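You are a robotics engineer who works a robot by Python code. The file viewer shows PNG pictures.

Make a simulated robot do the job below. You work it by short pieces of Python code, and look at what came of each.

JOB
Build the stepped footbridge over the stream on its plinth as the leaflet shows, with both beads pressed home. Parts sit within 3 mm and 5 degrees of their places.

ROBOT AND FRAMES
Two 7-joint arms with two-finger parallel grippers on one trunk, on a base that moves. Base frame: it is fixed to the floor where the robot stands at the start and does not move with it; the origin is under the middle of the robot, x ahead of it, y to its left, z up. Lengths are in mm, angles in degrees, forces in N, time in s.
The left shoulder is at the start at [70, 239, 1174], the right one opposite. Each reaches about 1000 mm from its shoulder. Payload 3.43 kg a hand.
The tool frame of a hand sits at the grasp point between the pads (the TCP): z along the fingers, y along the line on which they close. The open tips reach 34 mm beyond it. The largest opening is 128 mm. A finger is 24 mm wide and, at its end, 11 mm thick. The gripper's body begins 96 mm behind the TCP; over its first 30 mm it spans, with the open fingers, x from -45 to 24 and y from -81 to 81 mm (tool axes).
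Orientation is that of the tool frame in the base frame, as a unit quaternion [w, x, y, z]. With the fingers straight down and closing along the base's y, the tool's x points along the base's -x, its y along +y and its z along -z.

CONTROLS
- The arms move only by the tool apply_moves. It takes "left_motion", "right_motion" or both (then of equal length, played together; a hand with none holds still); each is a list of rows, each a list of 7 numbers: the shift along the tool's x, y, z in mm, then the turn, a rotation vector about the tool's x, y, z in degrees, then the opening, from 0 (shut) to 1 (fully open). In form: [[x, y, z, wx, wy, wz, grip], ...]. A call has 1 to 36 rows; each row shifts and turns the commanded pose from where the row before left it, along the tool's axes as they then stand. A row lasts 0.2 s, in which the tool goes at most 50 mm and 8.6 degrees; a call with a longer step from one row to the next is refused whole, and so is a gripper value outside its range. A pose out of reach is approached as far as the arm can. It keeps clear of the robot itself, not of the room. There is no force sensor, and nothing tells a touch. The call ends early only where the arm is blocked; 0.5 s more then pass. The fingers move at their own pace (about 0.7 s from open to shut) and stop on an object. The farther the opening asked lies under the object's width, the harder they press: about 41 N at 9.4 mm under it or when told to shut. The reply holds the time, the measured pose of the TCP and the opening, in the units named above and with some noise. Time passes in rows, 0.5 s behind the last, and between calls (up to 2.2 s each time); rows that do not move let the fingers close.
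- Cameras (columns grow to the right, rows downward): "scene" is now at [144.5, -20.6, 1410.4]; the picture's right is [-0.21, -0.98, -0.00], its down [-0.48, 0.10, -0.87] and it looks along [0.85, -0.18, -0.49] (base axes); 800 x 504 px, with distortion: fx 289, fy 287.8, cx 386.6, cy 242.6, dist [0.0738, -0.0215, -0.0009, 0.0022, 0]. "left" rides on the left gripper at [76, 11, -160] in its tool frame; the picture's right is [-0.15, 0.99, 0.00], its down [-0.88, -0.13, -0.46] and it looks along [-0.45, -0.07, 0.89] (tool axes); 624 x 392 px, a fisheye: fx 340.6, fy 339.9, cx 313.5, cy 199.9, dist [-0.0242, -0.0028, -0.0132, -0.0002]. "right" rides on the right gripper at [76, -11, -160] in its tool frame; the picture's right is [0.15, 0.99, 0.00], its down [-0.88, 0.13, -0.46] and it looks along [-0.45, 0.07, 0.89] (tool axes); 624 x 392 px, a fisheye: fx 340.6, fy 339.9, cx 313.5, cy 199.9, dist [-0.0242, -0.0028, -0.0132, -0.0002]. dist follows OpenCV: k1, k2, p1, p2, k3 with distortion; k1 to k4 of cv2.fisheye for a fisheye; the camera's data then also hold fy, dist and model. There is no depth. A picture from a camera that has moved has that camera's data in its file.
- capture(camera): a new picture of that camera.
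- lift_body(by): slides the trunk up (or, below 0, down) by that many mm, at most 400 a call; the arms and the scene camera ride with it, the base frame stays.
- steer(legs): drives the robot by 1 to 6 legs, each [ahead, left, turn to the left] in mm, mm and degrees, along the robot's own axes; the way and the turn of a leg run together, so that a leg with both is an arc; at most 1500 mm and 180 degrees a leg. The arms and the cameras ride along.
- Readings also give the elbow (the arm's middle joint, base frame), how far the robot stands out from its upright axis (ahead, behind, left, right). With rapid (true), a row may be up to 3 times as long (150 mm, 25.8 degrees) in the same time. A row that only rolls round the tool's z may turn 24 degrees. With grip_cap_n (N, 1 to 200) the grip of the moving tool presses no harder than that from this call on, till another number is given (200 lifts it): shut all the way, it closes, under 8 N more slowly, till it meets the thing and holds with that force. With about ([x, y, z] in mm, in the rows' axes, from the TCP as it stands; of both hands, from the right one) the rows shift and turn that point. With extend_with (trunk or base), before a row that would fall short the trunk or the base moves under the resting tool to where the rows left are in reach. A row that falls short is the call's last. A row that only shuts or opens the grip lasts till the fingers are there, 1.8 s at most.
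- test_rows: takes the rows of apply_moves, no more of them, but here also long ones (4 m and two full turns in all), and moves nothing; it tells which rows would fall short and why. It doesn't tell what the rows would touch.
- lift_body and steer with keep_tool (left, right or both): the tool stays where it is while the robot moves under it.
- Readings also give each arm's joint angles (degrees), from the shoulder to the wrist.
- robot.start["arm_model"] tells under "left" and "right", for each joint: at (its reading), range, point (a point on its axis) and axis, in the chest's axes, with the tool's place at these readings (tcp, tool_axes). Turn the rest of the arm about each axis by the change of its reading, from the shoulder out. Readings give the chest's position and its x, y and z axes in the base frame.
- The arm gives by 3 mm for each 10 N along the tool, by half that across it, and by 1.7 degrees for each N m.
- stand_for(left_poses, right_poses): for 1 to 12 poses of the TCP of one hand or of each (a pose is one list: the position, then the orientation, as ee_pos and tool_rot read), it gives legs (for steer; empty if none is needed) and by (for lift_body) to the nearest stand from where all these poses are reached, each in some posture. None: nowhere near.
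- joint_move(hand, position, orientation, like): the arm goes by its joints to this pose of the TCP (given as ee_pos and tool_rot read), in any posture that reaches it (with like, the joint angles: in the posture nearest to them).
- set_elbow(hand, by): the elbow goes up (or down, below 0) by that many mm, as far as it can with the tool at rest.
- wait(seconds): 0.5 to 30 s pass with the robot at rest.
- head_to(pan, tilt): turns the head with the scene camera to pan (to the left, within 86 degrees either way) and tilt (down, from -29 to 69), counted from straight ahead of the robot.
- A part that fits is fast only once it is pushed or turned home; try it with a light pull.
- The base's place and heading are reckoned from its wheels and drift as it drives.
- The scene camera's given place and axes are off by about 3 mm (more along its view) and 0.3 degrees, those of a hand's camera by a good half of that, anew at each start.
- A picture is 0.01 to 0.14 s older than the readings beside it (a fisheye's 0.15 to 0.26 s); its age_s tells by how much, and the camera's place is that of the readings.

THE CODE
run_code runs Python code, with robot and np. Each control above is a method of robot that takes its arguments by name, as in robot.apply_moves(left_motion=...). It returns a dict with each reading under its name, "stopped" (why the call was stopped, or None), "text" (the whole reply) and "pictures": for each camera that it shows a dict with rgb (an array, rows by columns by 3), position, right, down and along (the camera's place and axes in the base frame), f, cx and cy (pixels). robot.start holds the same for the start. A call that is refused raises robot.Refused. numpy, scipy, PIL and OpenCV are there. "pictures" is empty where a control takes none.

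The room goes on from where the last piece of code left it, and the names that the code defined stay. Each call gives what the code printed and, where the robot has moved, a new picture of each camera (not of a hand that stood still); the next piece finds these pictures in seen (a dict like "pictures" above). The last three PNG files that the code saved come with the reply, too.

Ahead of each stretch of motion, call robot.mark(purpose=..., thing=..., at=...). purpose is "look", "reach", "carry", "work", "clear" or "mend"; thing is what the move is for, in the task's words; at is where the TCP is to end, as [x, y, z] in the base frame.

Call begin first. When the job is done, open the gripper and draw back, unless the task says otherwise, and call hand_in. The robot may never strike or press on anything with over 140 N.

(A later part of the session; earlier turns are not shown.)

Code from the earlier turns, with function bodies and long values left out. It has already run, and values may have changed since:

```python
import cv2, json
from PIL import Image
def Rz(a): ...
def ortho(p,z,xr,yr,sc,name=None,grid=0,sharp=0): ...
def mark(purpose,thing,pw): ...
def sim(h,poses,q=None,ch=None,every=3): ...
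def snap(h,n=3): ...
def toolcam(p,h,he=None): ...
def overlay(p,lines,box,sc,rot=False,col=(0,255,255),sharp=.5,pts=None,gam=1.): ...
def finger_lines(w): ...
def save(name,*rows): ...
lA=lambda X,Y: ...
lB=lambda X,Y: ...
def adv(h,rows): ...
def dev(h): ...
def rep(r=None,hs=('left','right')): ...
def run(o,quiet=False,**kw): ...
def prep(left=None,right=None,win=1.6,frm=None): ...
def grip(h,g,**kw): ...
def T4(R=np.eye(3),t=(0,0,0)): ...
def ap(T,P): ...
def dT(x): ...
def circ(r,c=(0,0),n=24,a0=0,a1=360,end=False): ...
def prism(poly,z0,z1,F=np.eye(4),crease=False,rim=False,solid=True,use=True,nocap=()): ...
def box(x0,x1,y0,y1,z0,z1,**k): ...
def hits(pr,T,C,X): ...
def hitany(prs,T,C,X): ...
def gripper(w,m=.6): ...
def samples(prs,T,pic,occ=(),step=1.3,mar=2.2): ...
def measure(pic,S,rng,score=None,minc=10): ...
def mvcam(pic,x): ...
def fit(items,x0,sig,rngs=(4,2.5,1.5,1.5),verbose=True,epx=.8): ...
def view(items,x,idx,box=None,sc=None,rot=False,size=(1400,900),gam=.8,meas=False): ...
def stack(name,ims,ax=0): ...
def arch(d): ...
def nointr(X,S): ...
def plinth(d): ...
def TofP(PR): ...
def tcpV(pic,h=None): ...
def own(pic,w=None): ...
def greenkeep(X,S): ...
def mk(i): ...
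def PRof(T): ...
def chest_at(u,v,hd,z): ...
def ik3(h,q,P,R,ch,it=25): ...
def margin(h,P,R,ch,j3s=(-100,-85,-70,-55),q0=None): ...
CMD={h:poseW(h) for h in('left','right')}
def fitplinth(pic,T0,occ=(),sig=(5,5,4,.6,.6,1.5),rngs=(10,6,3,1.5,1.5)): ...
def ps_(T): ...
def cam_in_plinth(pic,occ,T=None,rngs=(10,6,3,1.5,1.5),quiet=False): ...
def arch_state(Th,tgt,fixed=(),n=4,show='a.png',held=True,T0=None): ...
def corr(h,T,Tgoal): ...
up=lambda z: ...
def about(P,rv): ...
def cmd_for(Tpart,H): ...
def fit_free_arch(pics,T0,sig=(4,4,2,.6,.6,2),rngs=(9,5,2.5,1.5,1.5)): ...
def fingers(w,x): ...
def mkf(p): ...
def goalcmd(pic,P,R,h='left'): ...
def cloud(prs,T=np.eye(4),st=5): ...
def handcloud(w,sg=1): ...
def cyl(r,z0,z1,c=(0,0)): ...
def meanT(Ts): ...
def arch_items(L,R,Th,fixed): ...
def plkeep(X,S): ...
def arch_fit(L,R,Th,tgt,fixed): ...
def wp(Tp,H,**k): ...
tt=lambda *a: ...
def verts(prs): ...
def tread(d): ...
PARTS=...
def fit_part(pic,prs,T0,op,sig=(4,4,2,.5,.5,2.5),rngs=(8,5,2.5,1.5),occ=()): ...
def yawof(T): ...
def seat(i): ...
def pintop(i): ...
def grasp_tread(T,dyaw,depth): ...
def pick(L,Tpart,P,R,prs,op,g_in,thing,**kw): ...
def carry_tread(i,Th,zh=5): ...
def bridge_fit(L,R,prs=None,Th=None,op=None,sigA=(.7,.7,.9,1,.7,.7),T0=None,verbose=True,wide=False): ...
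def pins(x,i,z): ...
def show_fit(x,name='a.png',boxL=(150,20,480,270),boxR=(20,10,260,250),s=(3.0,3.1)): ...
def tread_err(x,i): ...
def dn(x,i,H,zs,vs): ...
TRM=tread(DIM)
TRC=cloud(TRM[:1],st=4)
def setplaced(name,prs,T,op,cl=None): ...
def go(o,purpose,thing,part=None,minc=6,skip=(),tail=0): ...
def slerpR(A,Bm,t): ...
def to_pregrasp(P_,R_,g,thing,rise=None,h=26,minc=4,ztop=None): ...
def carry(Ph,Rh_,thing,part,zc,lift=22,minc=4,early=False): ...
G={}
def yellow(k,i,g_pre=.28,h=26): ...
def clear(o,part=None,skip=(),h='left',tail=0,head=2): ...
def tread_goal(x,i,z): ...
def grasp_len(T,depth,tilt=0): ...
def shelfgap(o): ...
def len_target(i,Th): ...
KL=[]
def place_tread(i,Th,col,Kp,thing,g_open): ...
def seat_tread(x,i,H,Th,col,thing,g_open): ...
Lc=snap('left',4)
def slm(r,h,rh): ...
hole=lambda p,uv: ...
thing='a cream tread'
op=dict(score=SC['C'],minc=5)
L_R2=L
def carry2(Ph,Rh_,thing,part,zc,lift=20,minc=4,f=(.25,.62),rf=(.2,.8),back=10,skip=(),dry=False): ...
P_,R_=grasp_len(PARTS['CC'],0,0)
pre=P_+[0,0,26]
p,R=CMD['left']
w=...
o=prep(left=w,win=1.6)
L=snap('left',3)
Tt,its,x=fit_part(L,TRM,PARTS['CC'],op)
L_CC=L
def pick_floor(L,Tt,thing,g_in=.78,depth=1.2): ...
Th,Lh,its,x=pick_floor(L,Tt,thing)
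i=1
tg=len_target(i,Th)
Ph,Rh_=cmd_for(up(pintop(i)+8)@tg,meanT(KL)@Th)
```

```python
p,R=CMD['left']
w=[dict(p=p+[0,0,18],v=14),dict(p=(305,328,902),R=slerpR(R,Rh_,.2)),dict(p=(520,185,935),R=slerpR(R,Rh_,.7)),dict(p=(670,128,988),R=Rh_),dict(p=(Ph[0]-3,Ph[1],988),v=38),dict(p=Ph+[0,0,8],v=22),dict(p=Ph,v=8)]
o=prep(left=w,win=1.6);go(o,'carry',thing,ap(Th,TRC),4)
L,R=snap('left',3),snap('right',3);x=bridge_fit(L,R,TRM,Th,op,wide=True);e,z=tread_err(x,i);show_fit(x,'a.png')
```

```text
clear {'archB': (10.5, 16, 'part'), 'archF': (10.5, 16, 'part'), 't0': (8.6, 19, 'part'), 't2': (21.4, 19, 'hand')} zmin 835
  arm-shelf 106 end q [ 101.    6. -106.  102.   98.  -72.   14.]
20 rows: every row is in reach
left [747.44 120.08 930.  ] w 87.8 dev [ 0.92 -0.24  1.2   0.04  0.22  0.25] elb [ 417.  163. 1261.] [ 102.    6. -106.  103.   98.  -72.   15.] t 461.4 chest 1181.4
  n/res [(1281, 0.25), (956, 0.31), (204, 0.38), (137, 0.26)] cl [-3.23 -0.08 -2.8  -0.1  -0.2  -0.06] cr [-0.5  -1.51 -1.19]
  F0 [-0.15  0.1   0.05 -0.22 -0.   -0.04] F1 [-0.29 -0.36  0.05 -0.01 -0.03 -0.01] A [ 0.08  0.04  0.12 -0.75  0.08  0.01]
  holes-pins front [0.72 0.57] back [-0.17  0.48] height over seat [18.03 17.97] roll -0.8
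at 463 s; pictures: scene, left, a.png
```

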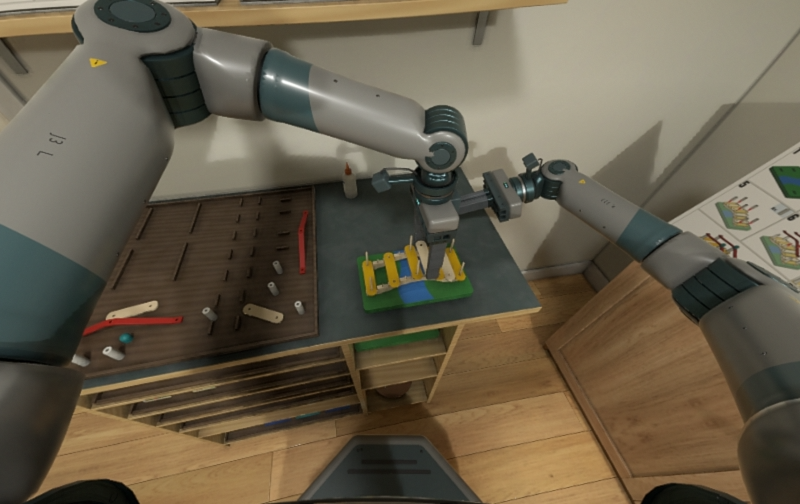

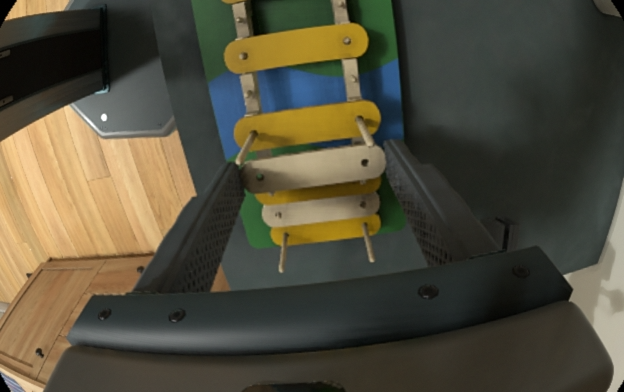

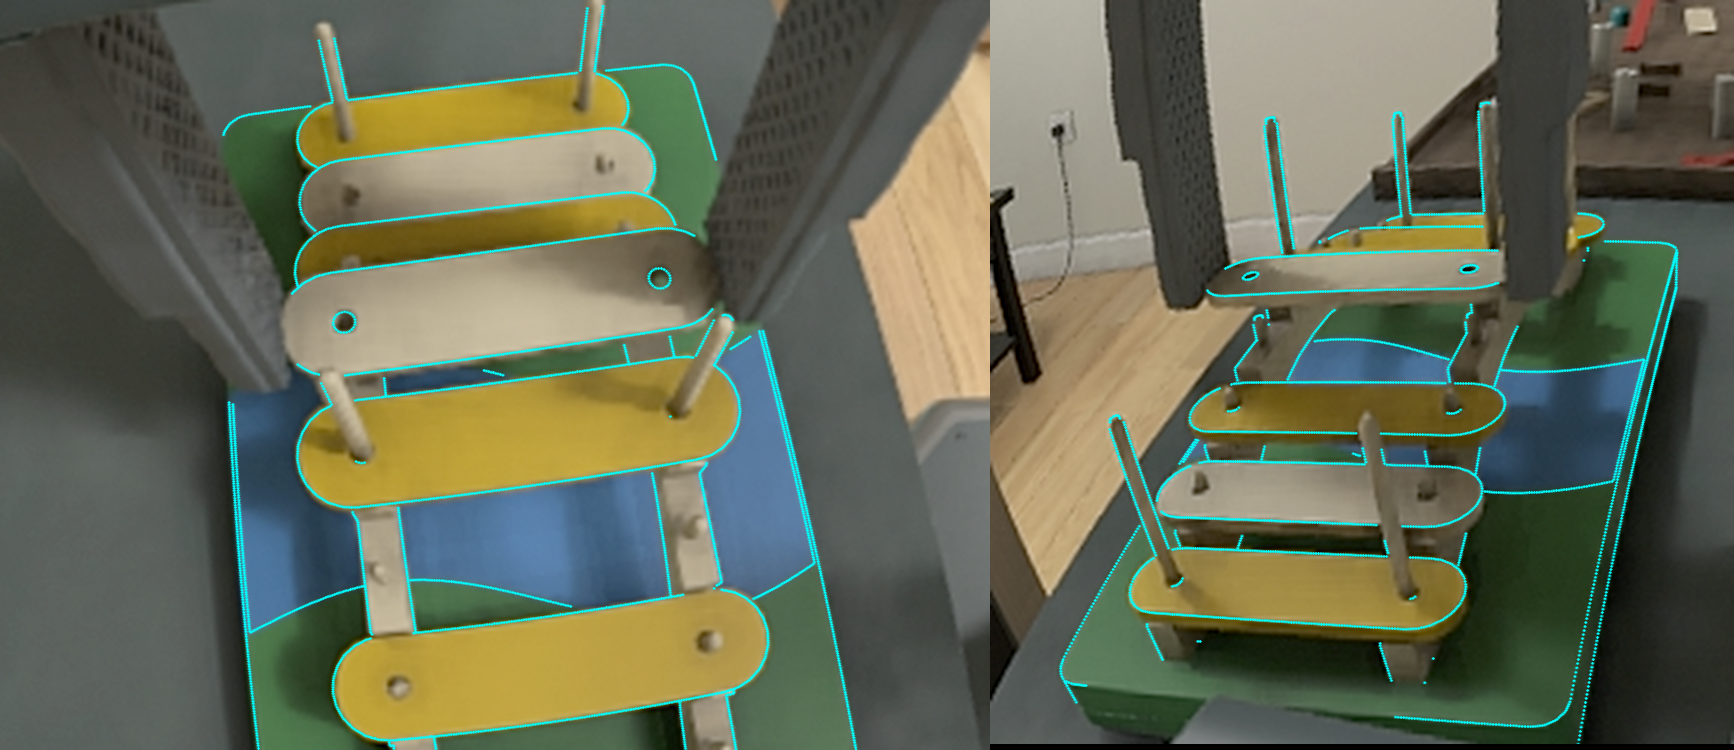

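```python
place_tread(1,Th,'C',KL,thing,.78)
```

```text
n/res [(1275, 0.25), (960, 0.3), (204, 0.37), (136, 0.28)] cl [-3.17 -0.04 -2.81 -0.13 -0.19 -0.07] cr [-0.51 -1.52 -1.27]
  F0 [-0.15  0.08  0.06 -0.22 -0.   -0.06] F1 [-0.31 -0.37  0.02 -0.03 -0.03 -0.03] A [ 0.08  0.02  0.07 -0.76  0.09  0.03]
  holes-pins front [0.74 0.61] back [-0.17  0.51] height over seat [18.02 17.92] roll -0.8
left [746.55 118.26 915.2 ] w 87.8 dev [-0.41 -1.44 -0.4  -0.05 -0.01  0.03] elb [ 420.  163. 1252.] [ 101.    5. -107.  103.   97.  -72.   14.] t 469.6 chest 1181.4
  n/res [(1343, 0.29), (941, 0.28), (114, 0.31), (130, 0.28)] cl [-2.12  1.81 -2.33 -0.16 -0.12  0.01] cr [-0.43 -1.56 -1.1 ]
  F0 [-0.16  0.03  0.08 -0.32 -0.   -0.07] F1 [-0.3  -0.4   0.02 -0.09 -0.03 -0.03] A [ 0.23  0.1   0.16 -0.5   0.06 -0.07]
  holes-pins front [-0.63 -0.05] back [-0.31 -0.11] height over seat [4.43 4.35] roll 0.1
left [747.57 119.8  912.2 ] w 87.8 dev [ 0.52  0.06  1.49  0.03  0.03 -0.11] elb [ 424.  164. 1250.] [ 100.    5. -107.  103.   96.  -72.   14.] t 474.2 chest 1181.4
  n/res [(1291, 0.3), (916, 0.28), (117, 0.3), (129, 0.27)] cl [-2.53  2.11 -3.2  -0.11 -0.11  0.01] cr [-0.41 -1.51 -1.01]
  F0 [-0.13  0.04  0.09 -0.29 -0.   -0.08] F1 [-0.25 -0.36  0.01 -0.1  -0.02 -0.01] A [ 0.42  0.05  0.03 -0.55  0.11 -0.07]
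  holes-pins front [-0.68  1.08] back [-0.3   1.04] height over seat [0.09 0.1 ] roll 0.0
left [748.02 119.45 911.8 ] w 99.8 dev [ 0.97 -0.29  1.09 -0.09  0.14 -0.11] elb [ 423.  165. 1249.] [ 100.    5. -107.  102.   96.  -72.   14.] t 476.2 chest 1181.4
  holes-pins front [-0.72  0.8 ] back [-0.3   0.73] height over seat [0.05 0.16] roll -0.0
at 478 s; pictures: scene, left, a.png, b.png
```

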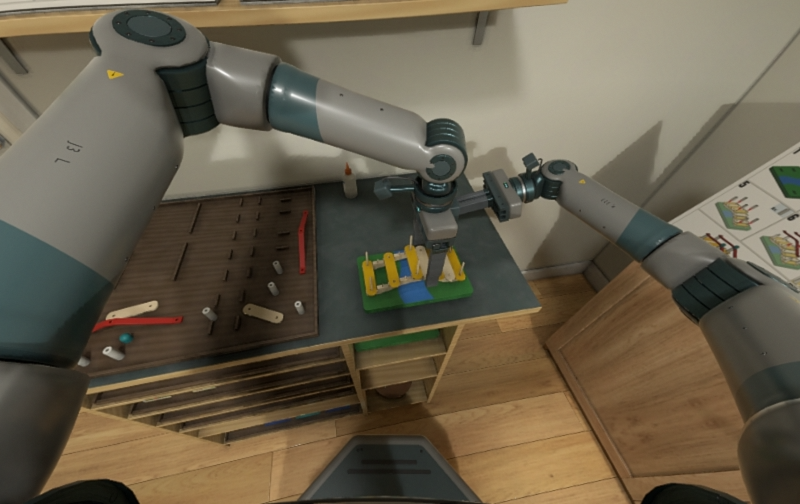

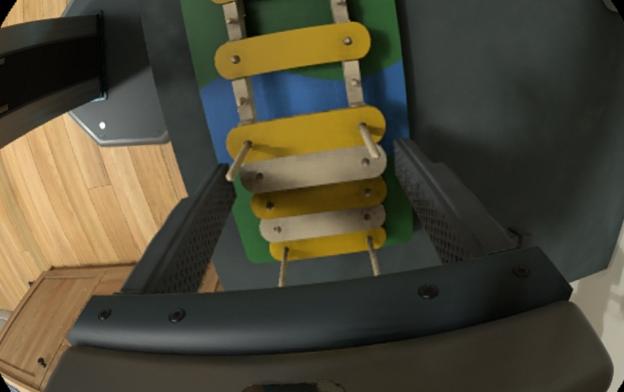

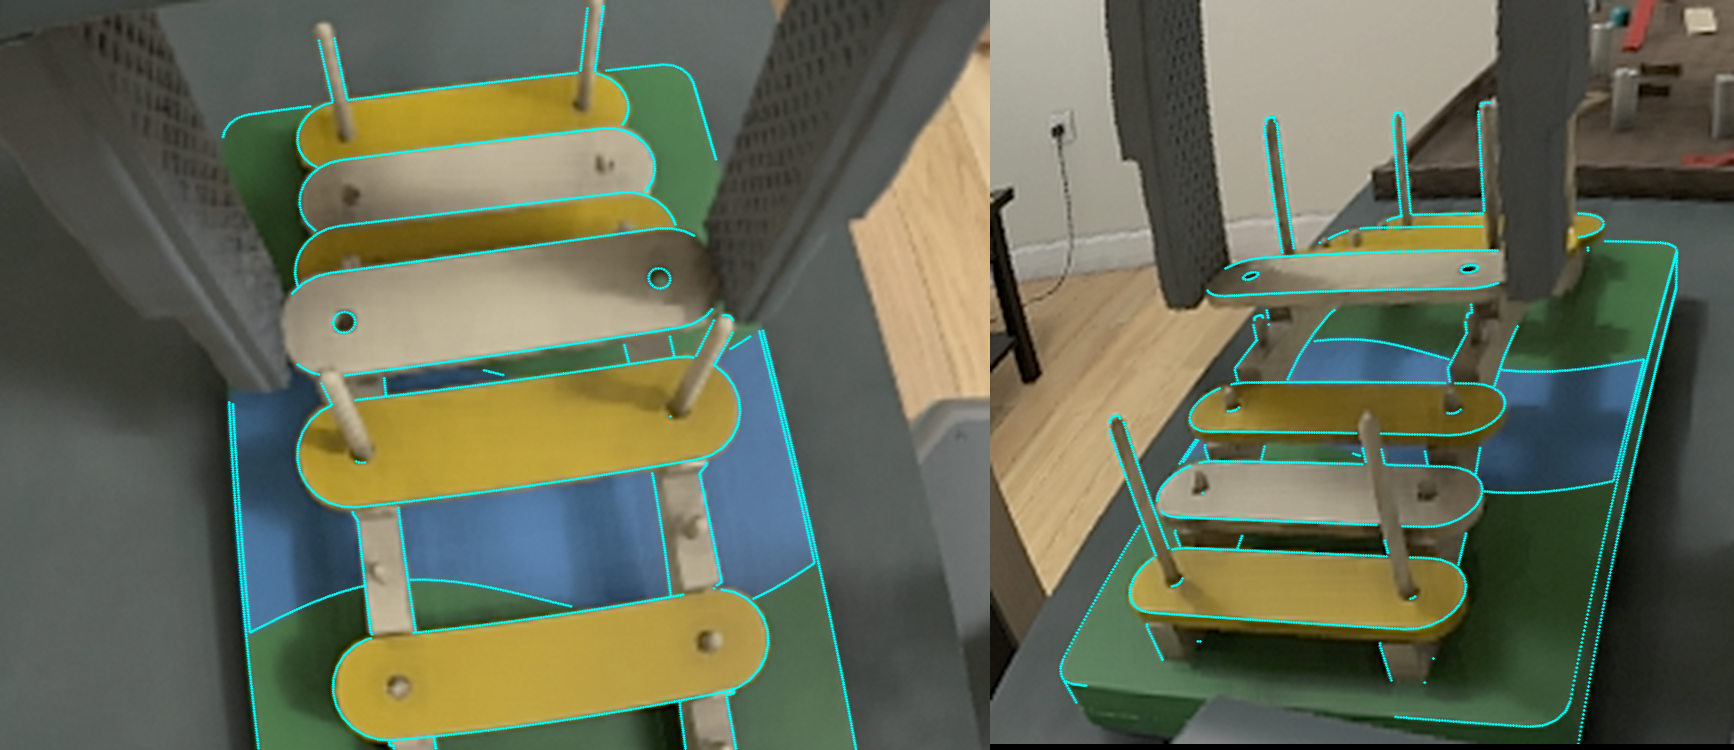

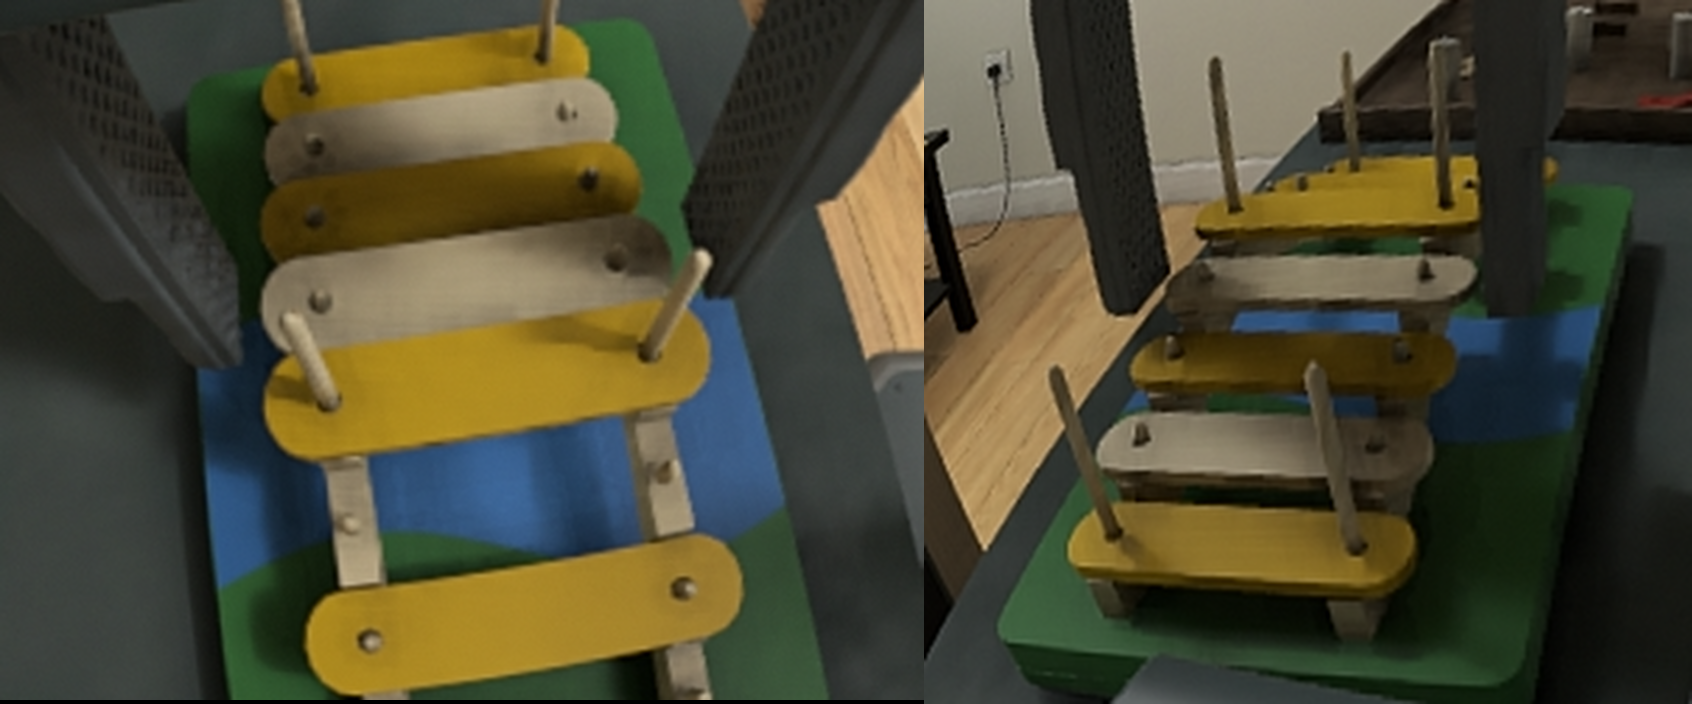

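```python
Tb,its,x=fit_part(Lc,TRM,PARTS['CB'],op);print(ps_(Tb));Tb2,its,x=fit_part(L_R2,TRM,PARTS['CB'],op);print(ps_(Tb2))
def foot(im,T,xr,yr,sc,w,dx=0,dyaw=0):
    for ww,c in((w,(0,255,0)),(90.3,(255,0,0))):
      for s in(-1,1):
        q=ap(T@T4(Rz(dyaw),(0,dx,0)),np.array([[s*ww/2,-12,0],[s*ww/2,12,0],[s*(ww/2+11),12,0],[s*(ww/2+11),-12,0]]))
        cv2.polylines(im,[np.int32(np.c_[(q[:,0]-xr[0])*sc,(yr[1]-q[:,1])*sc])],True,c,1)
    return im
xr,yr=(320,480),(30,160)
stack('a.png',[foot(ortho(p_,834.7,xr,yr,5,grid=20),T_,xr,yr,5,98) for p_,T_ in((Lc,Tb),(L_R2,Tb2))],1)
```

```text
edges [(161, 0.02, 0.08)]
[400.6   85.11 828.32  -0.06   0.1  -27.82]
  edges [(179, -0.01, 0.16)]
[399.7   83.97 826.53   0.03  -0.15 -27.81]
at 478 s; pictures: a.png
```

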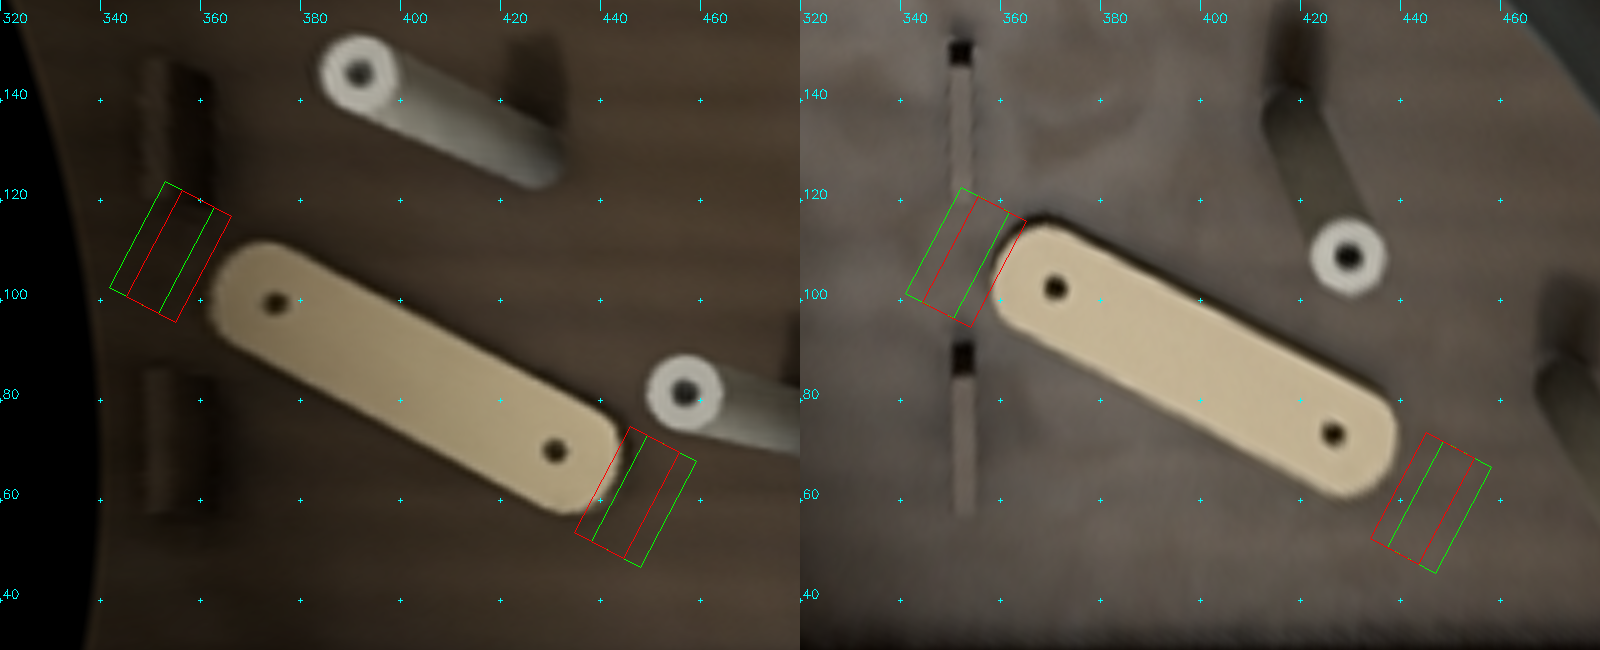

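```python
PARTS['CB']=T4(Rz(-27.8),(400,84.4,826.7))
P_,R_=grasp_len(PARTS['CB'],0,0);P_=P_+R_[:,0]*6.5;pre=P_+[0,0,28];p,R=CMD['left'];print(P_)
w=[dict(p=p+[0,0,26],v=22),dict(p=(725,119.5,975),v=36),dict(p=(650,112,975),R=slerpR(R,R_,.15)),dict(p=(425,84,925),R=R_,g=.78),dict(p=pre,v=18)]
o=prep(left=w,win=1.6);sim('left',o['left'][0]);go(o,'reach',thing,minc=4)
L=snap('left',3);Tt,its,x=fit_part(L,TRM,PARTS['CB'],op);print('  found',ps_(Tt))
stack('a.png',[view(its,x,[0],box=(150,20,480,270),sc=3,rot=True),foot(ortho(L,834.7,xr,yr,5,grid=20),Tt,xr,yr,5,99,-6.5)],1)
```

```text
[396.97  78.65 860.7 ]
0 [747. 120. 911.] q [ 100.    5. -107.  102.   96.  -72.   14.] e 0.1 elb [ 424.  165. 1245.] wr [ 744.  120. 1147.]
3 [727. 119. 964.] q [ 104.    9. -104.  105.  101.  -74.   14.] e 0.0 elb [ 398.  161. 1280.] wr [ 724.  119. 1200.]
6 [616. 108. 967.] q [ 108.   23. -107.  121.   99.  -73.   31.] e 0.0 elb [ 292.  153. 1295.] wr [ 614.  107. 1203.]
9 [514.  95. 945.] q [ 109.   36. -113.  132.   94.  -71.   53.] e 0.0 elb [ 193.  127. 1285.] wr [ 513.   95. 1181.]
12 [422.  83. 919.] q [ 109.   50. -119.  138.   87.  -72.   67.] e 0.0 elb [ 101.   78. 1261.] wr [ 422.   83. 1155.]
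15 [397.  79. 889.] q [ 106.   54. -121.  139.   82.  -71.   66.] e 0.1 elb [  79.   65. 1239.] wr [ 397.   79. 1125.]
  clear {'archB': (14.9, 3, 'hand'), 'archF': (16.0, 1, 'hand'), 'S6': (12.7, 13, 'hand'), 't0': (10.2, 1, 'hand'), 't2': (21.8, 1, 'hand'), 't1': (13.2, 1, 'hand')} zmin 855
  arm-shelf 124 end q [ 106.   54. -121.  139.   82.  -71.   66.]
15 rows: every row is in reach
left [398.71  80.09 890.  ] w 99.8 dev [ 1.74  1.44  1.3   0.28  0.2  -0.43] elb [  75.   63. 1236.] [ 106.   54. -120.  140.   83.  -72.   66.] t 485.0 chest 1175.2
  edges [(249, 0.02, 0.29)]
  found [400.76  84.33 827.57   0.09  -0.01 -27.81]
at 486 s; pictures: scene, left, a.png
```

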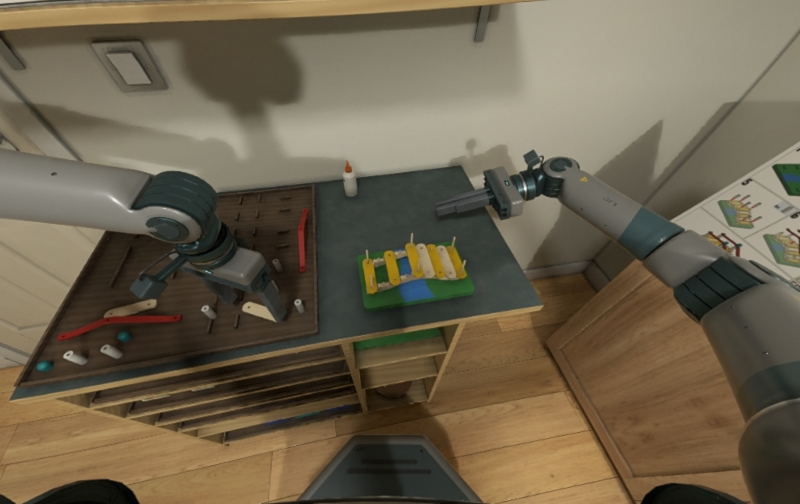

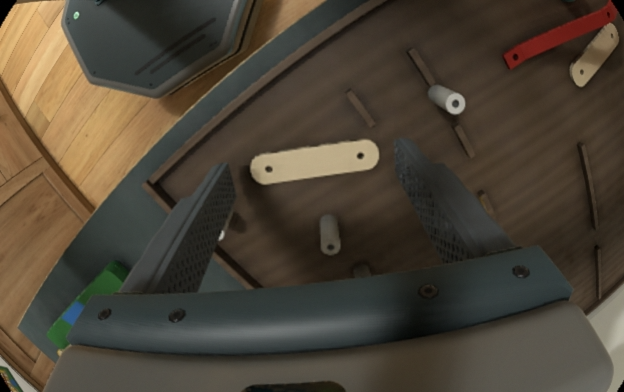

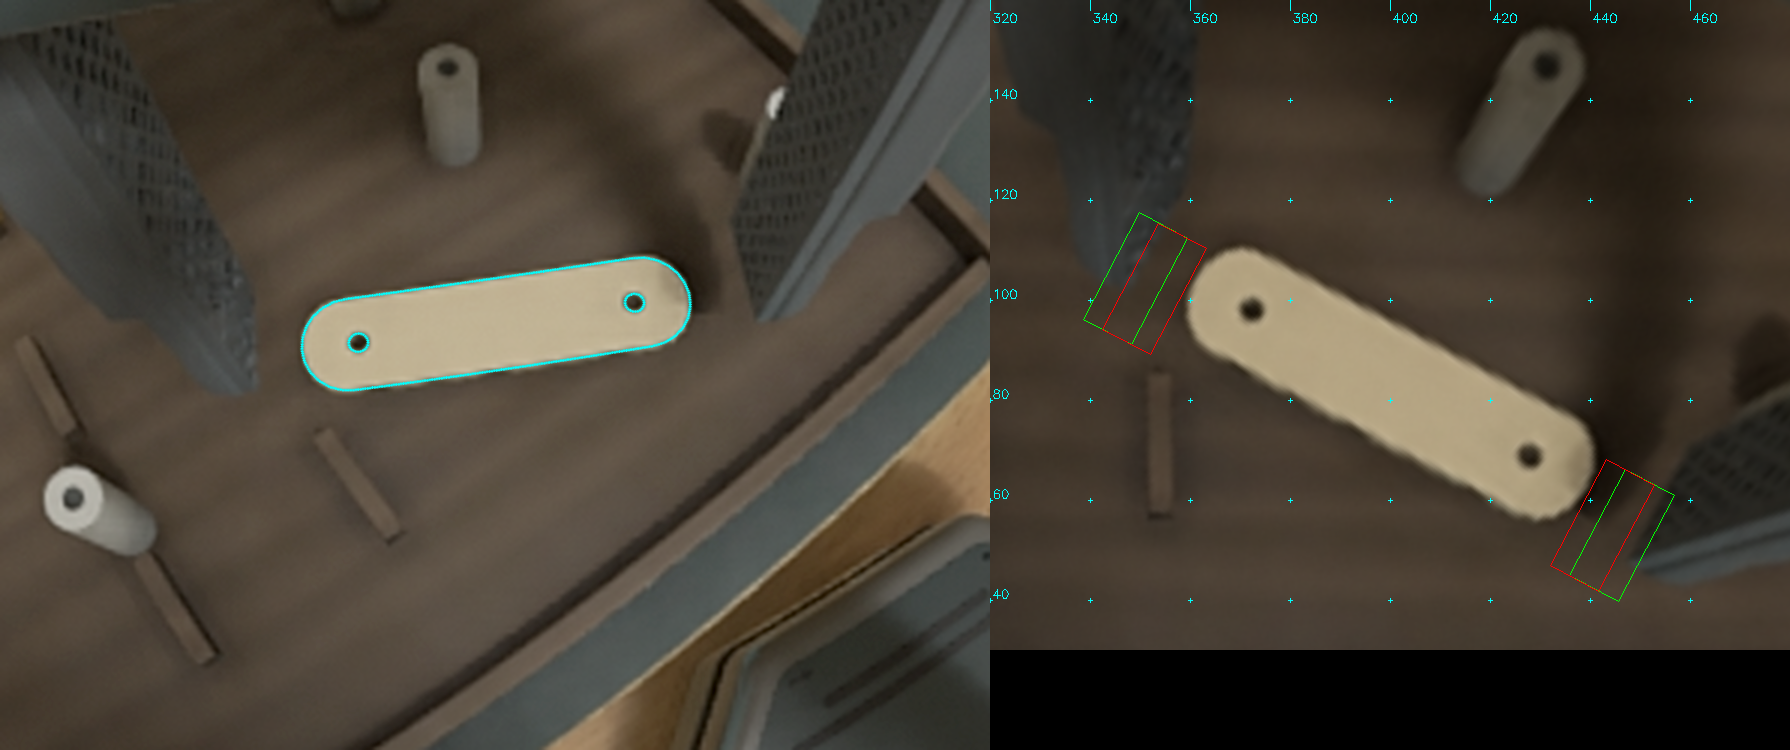

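```python
L_CB=L
def pick_floor(L,Tt,thing,g_in=.78,depth=.8,sh=0):
    P_,R_=grasp_len(T4(Rz(yawof(Tt)),Tt[:3,3]),depth,0);P_=P_+R_[:,0]*sh
    g=goalcmd(L,P_,R_);mark('reach',thing,g[0]);p=CMD['left'][0]
    run(prep(left=[dict(p=np.r_[g[0][:2],p[2]-(p[2]-g[0][2])*.3],R=g[1],v=11,g=g_in),dict(p=g[0]+[0,0,4],v=8),dict(p=g[0],v=3)],win=1))
    L1=snap('left',2);T1,its,x=fit_part(L1,TRM,Tt,op,sig=(2,2,2,.5,.5,1.5),rngs=(5,2.5,1.5));Tr=np.linalg.inv(TofP(tcpV(L1)))@T1;print('tread in tool',Tr[:3,3]);G.update(L1=L1,T1=T1)
    if Tr[2,3]>34 or np.abs(Tr[:2,3]-[-sh,0]).max()>2.5: raise RuntimeError('not down')
    grip('left',0)
    L2_=snap('left',3);Tg,its,x=fit_part(L2_,TRM,T1,op,sig=(1.5,1.5,1.2,1,.7,1.5),rngs=(5,2.5,1.5))
    Th=np.linalg.inv(TofP(tcpV(L2_)))@Tg;print('held',ps_(np.linalg.inv(Th)),x['sd']['A']);return Th,L2_,its,x
Th,Lh,its,x=pick_floor(L,Tt,thing,g_in=.77,depth=1.2,sh=6.6);G.update(Th=Th)
Image.fromarray(view(its,x,[0],box=(180,80,440,250),sc=4.5,rot=True)).save('a.png')
```

```text
left [397.41  79.22 861.2 ] w 99.2 dev [ 1.14  1.01  0.73  0.08  0.2  -0.08] elb [  77.   70. 1217.] [ 102.   54. -121.  139.   78.  -71.   67.] t 488.0 chest 1175.2
  edges [(277, -0.01, 0.32)]
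tread in tool [-7.08  1.12 32.39]
left [397.87  78.77 861.6 ] w 88.2 dev [ 1.59  0.57  1.13 -0.01  0.14 -0.08] elb [  80.   67. 1216.] [ 102.   54. -121.  139.   78.  -71.   67.] t 489.7 chest 1175.2
  edges [(244, 0.0, 0.38)]
held [   0.2    -7.42   32.61 -179.9    -0.15  -89.81] [0.15 0.29 0.6  0.6  0.62 0.31]
at 491 s; pictures: scene, left, a.png
```

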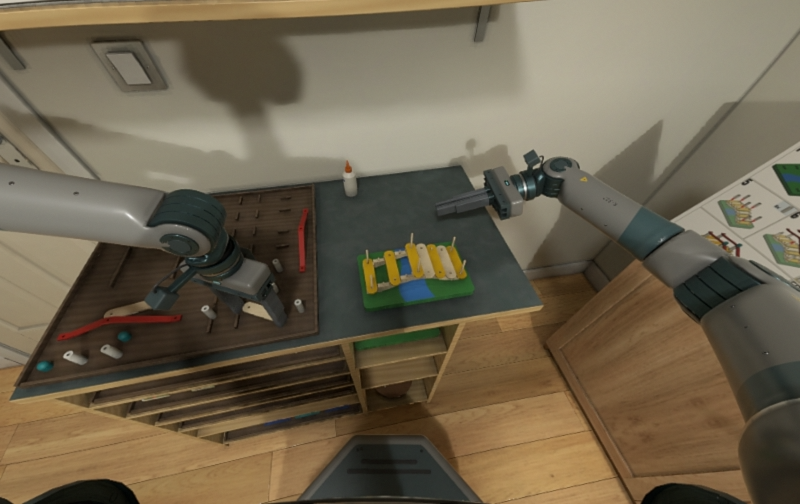

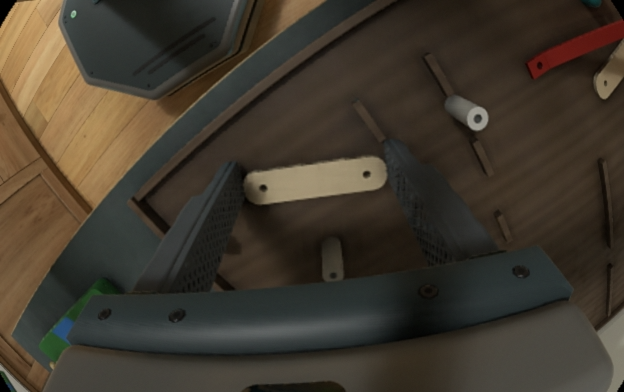

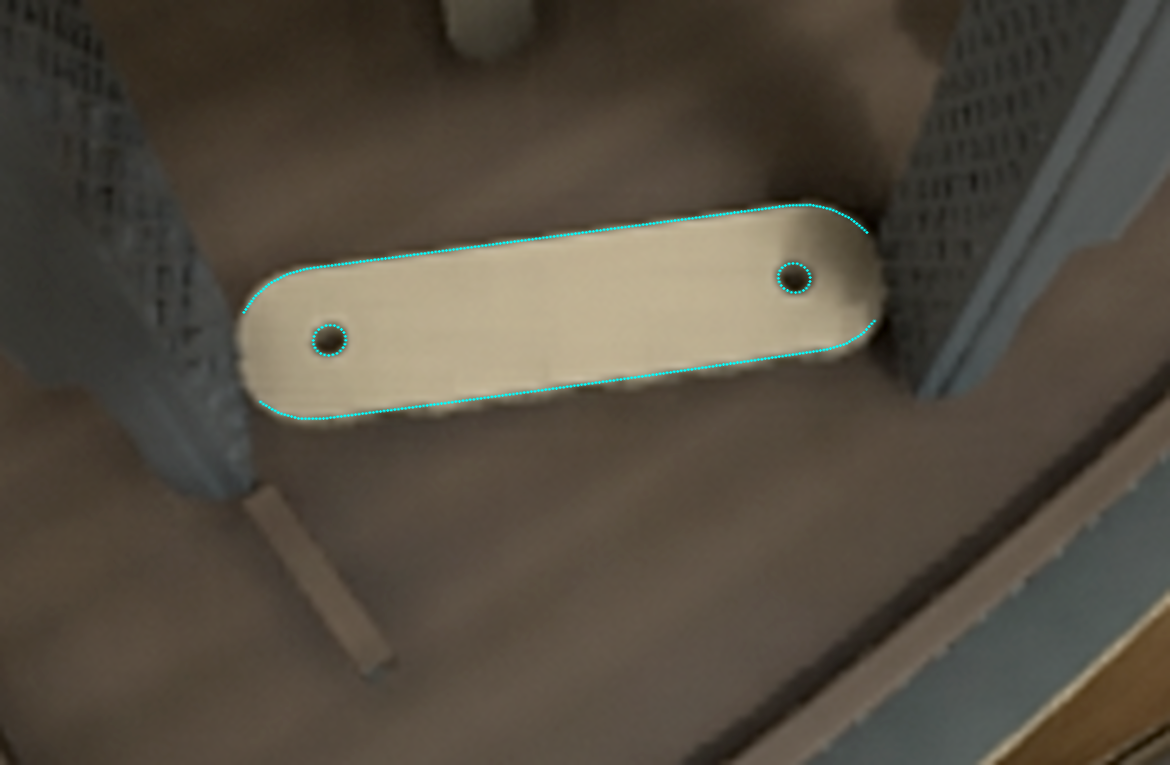

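```python
i=-1;tg=len_target(i,Th);Ph,Rh_=cmd_for(up(pintop(i)+8)@tg,meanT(KL)@Th)
p,R=CMD['left']
w=[dict(p=p+[0,0,12],v=10),dict(p=p+[2,0,42],v=22),dict(p=(450,88,935),R=slerpR(R,Rh_,.2)),dict(p=(600,117,962),R=Rh_),dict(p=(Ph[0]-10,Ph[1],962),v=38),dict(p=Ph+[0,0,8],v=20),dict(p=Ph,v=8)]
o=prep(left=w,win=1.6);go(o,'carry',thing,ap(Th,TRC),4)
L,R=snap('left',3),snap('right',3);x=bridge_fit(L,R,TRM,Th,op,wide=True);e,z=tread_err(x,i);show_fit(x,'a.png')
```

```text
clear {'archB': (8.8, 16, 'part'), 'archF': (8.8, 16, 'part'), 'S6': (16.5, 3, 'hand'), 't0': (6.9, 16, 'part'), 't-2': (20.4, 16, 'hand')} zmin 844
  arm-shelf 123 end q [ 103.   12. -107.  109.   98.  -73.   15.]
17 rows: every row is in reach
left [691.25 119.03 930.4 ] w 88.2 dev [-0.29  0.04  1.38  0.07  0.12  0.24] elb [ 373.  164. 1270.] [ 104.   12. -108.  110.   98.  -72.   16.] t 498.1 chest 1174.4
  n/res [(1116, 0.23), (1153, 0.31), (187, 0.42), (130, 0.26)] cl [-2.3   1.71 -2.4  -0.17 -0.13 -0.06] cr [-0.43 -2.38 -0.37]
  F0 [-0.18  0.11  0.09 -0.11 -0.   -0.07] F1 [-0.26 -0.25  0.03  0.   -0.03  0.03] A [-0.08 -0.26  0.24 -0.3   0.42 -0.03]
  holes-pins front [-0.28  0.63] back [-0.97  0.52] height over seat [16.95 17.48] roll -0.4
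at 500 s; pictures: scene, left, a.png
```

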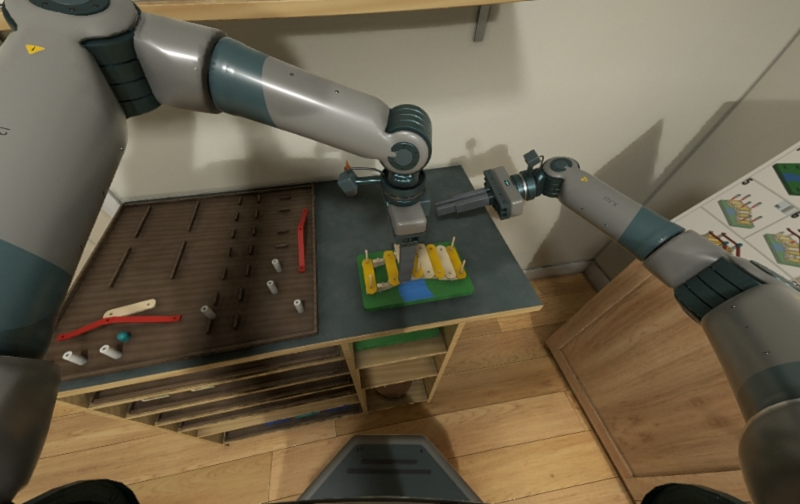

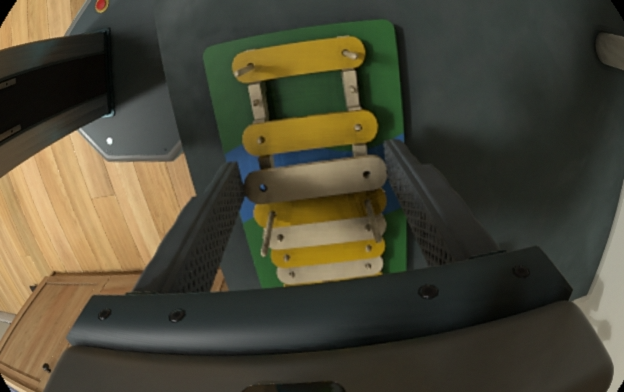

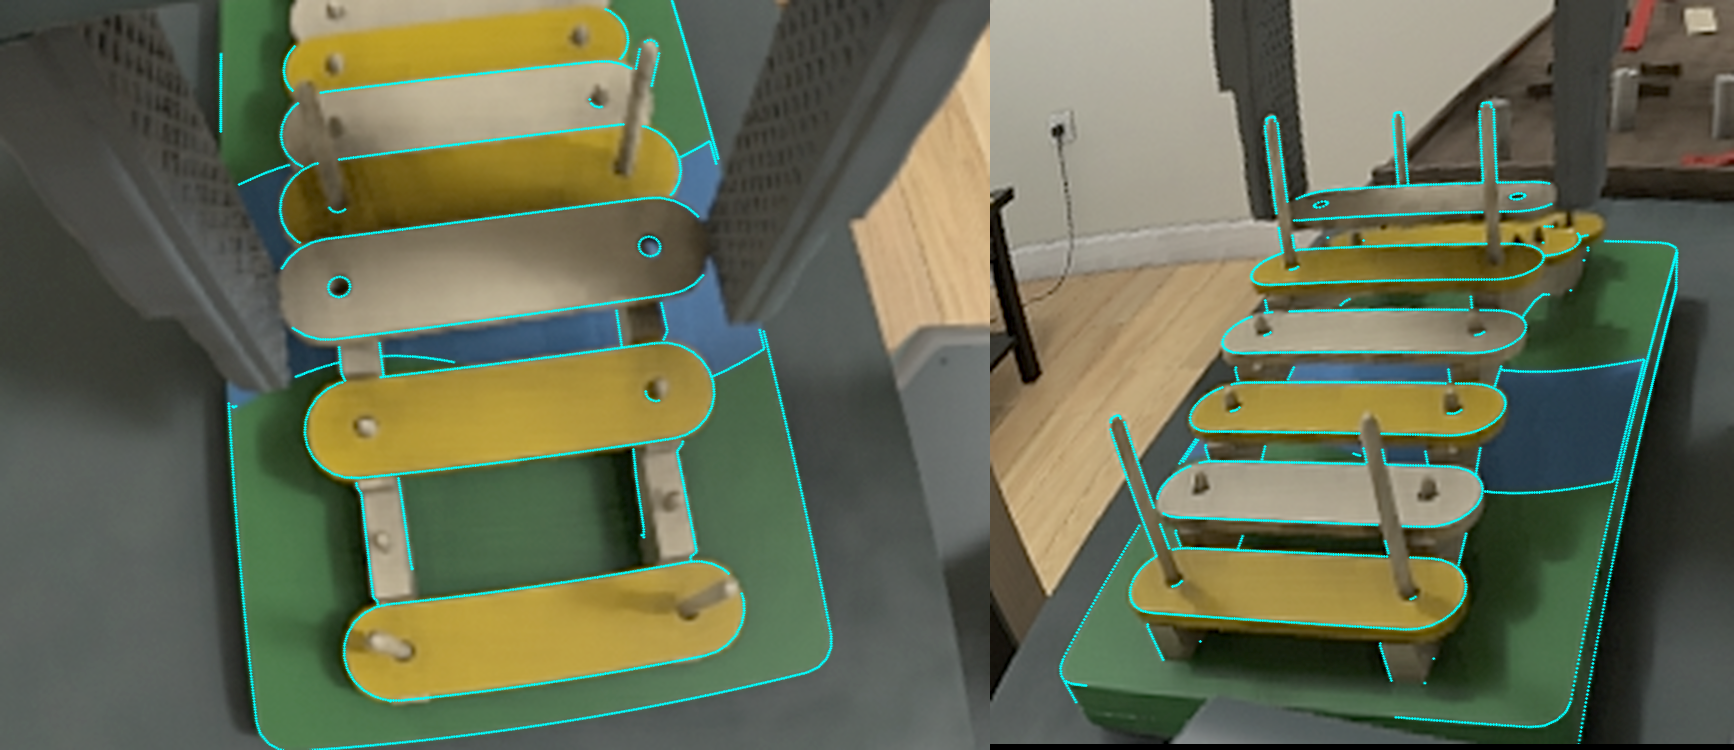

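```python
place_tread(-1,Th,'C',KL,thing,.78)
Ta,its,x=fit_part(L_CC,TRM,PARTS['CA'],op);print(ps_(Ta))
xr,yr=(15,270),(15,190);Sc=snap('scene',3)
stack('a.png',[foot(ortho(L_CC,830.7,xr,yr,3.5,grid=20),Ta,xr,yr,3.5,100),foot(ortho(Sc,830.7,xr,yr,3.5,grid=20),Ta,xr,yr,3.5,100)],1)
```

```text
n/res [(1125, 0.24), (1163, 0.3), (187, 0.45), (132, 0.25)] cl [-2.27  1.7  -2.44 -0.16 -0.13 -0.05] cr [-0.39 -2.39 -0.31]
  F0 [-0.21  0.13  0.09 -0.08 -0.01 -0.07] F1 [-0.22 -0.25  0.05  0.01 -0.03  0.05] A [-0.11 -0.27  0.27 -0.29  0.4  -0.  ]
  holes-pins front [-0.27  0.62] back [-0.99  0.49] height over seat [16.96 17.47] roll -0.4
left [692.05 119.03 918.  ] w 88.2 dev [ 0.39  0.26  1.43  0.2   0.29 -0.04] elb [ 377.  166. 1257.] [ 103.   12. -108.  110.   97.  -72.   15.] t 506.3 chest 1174.4
  n/res [(1221, 0.22), (1223, 0.31), (184, 0.66), (31, 0.27)] cl [-2.84  1.85 -1.33 -0.16 -0.05 -0.11] cr [-0.29 -2.46  0.1 ]
  F0 [-0.2   0.27  0.08  0.62  0.   -0.06] F1 [-0.17 -0.19  0.05 -0.18 -0.04  0.05] A [-0.24 -0.07  0.44  0.5   0.08  0.1 ]
  holes-pins front [0.32 0.37] back [0.51 0.09] height over seat [5.49 5.38] roll 0.8
left [692.7  119.51 912.6 ] w 88.2 dev [ 0.88  0.8   1.42  0.03  0.01 -0.15] elb [ 373.  165. 1256.] [ 102.   12. -108.  110.   96.  -71.   15.] t 510.9 chest 1174.4
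  n/res [(1214, 0.24), (1255, 0.31), (134, 0.49), (34, 0.48)] cl [-2.18  2.07 -3.5  -0.31 -0.22 -0.05] cr [-0.43 -2.18 -0.37]
  F0 [-0.15  0.02  0.09 -0.21 -0.   -0.13] F1 [-0.14 -0.16  0.06  0.06 -0.03 -0.01] A [-0.37 -0.23  0.5  -0.39  0.18  0.01]
  holes-pins front [0.06 0.91] back [0.4  0.81] height over seat [ 0.19 -0.13] roll -0.4
left [692.1  119.44 912.5 ] w 100.1 dev [ 0.28  0.73  1.32  0.02  0.13 -0.04] elb [ 371.  166. 1254.] [ 102.   12. -108.  110.   96.  -71.   15.] t 512.8 chest 1174.4
  holes-pins front [0.1  0.52] back [0.23 0.48] height over seat [-0.16  0.06] roll -0.5
  edges [(151, -0.0, 0.09)]
[140.26 138.53 826.82   0.02  -0.01   9.37]
at 517 s; pictures: scene, left, b.png, a.png
```

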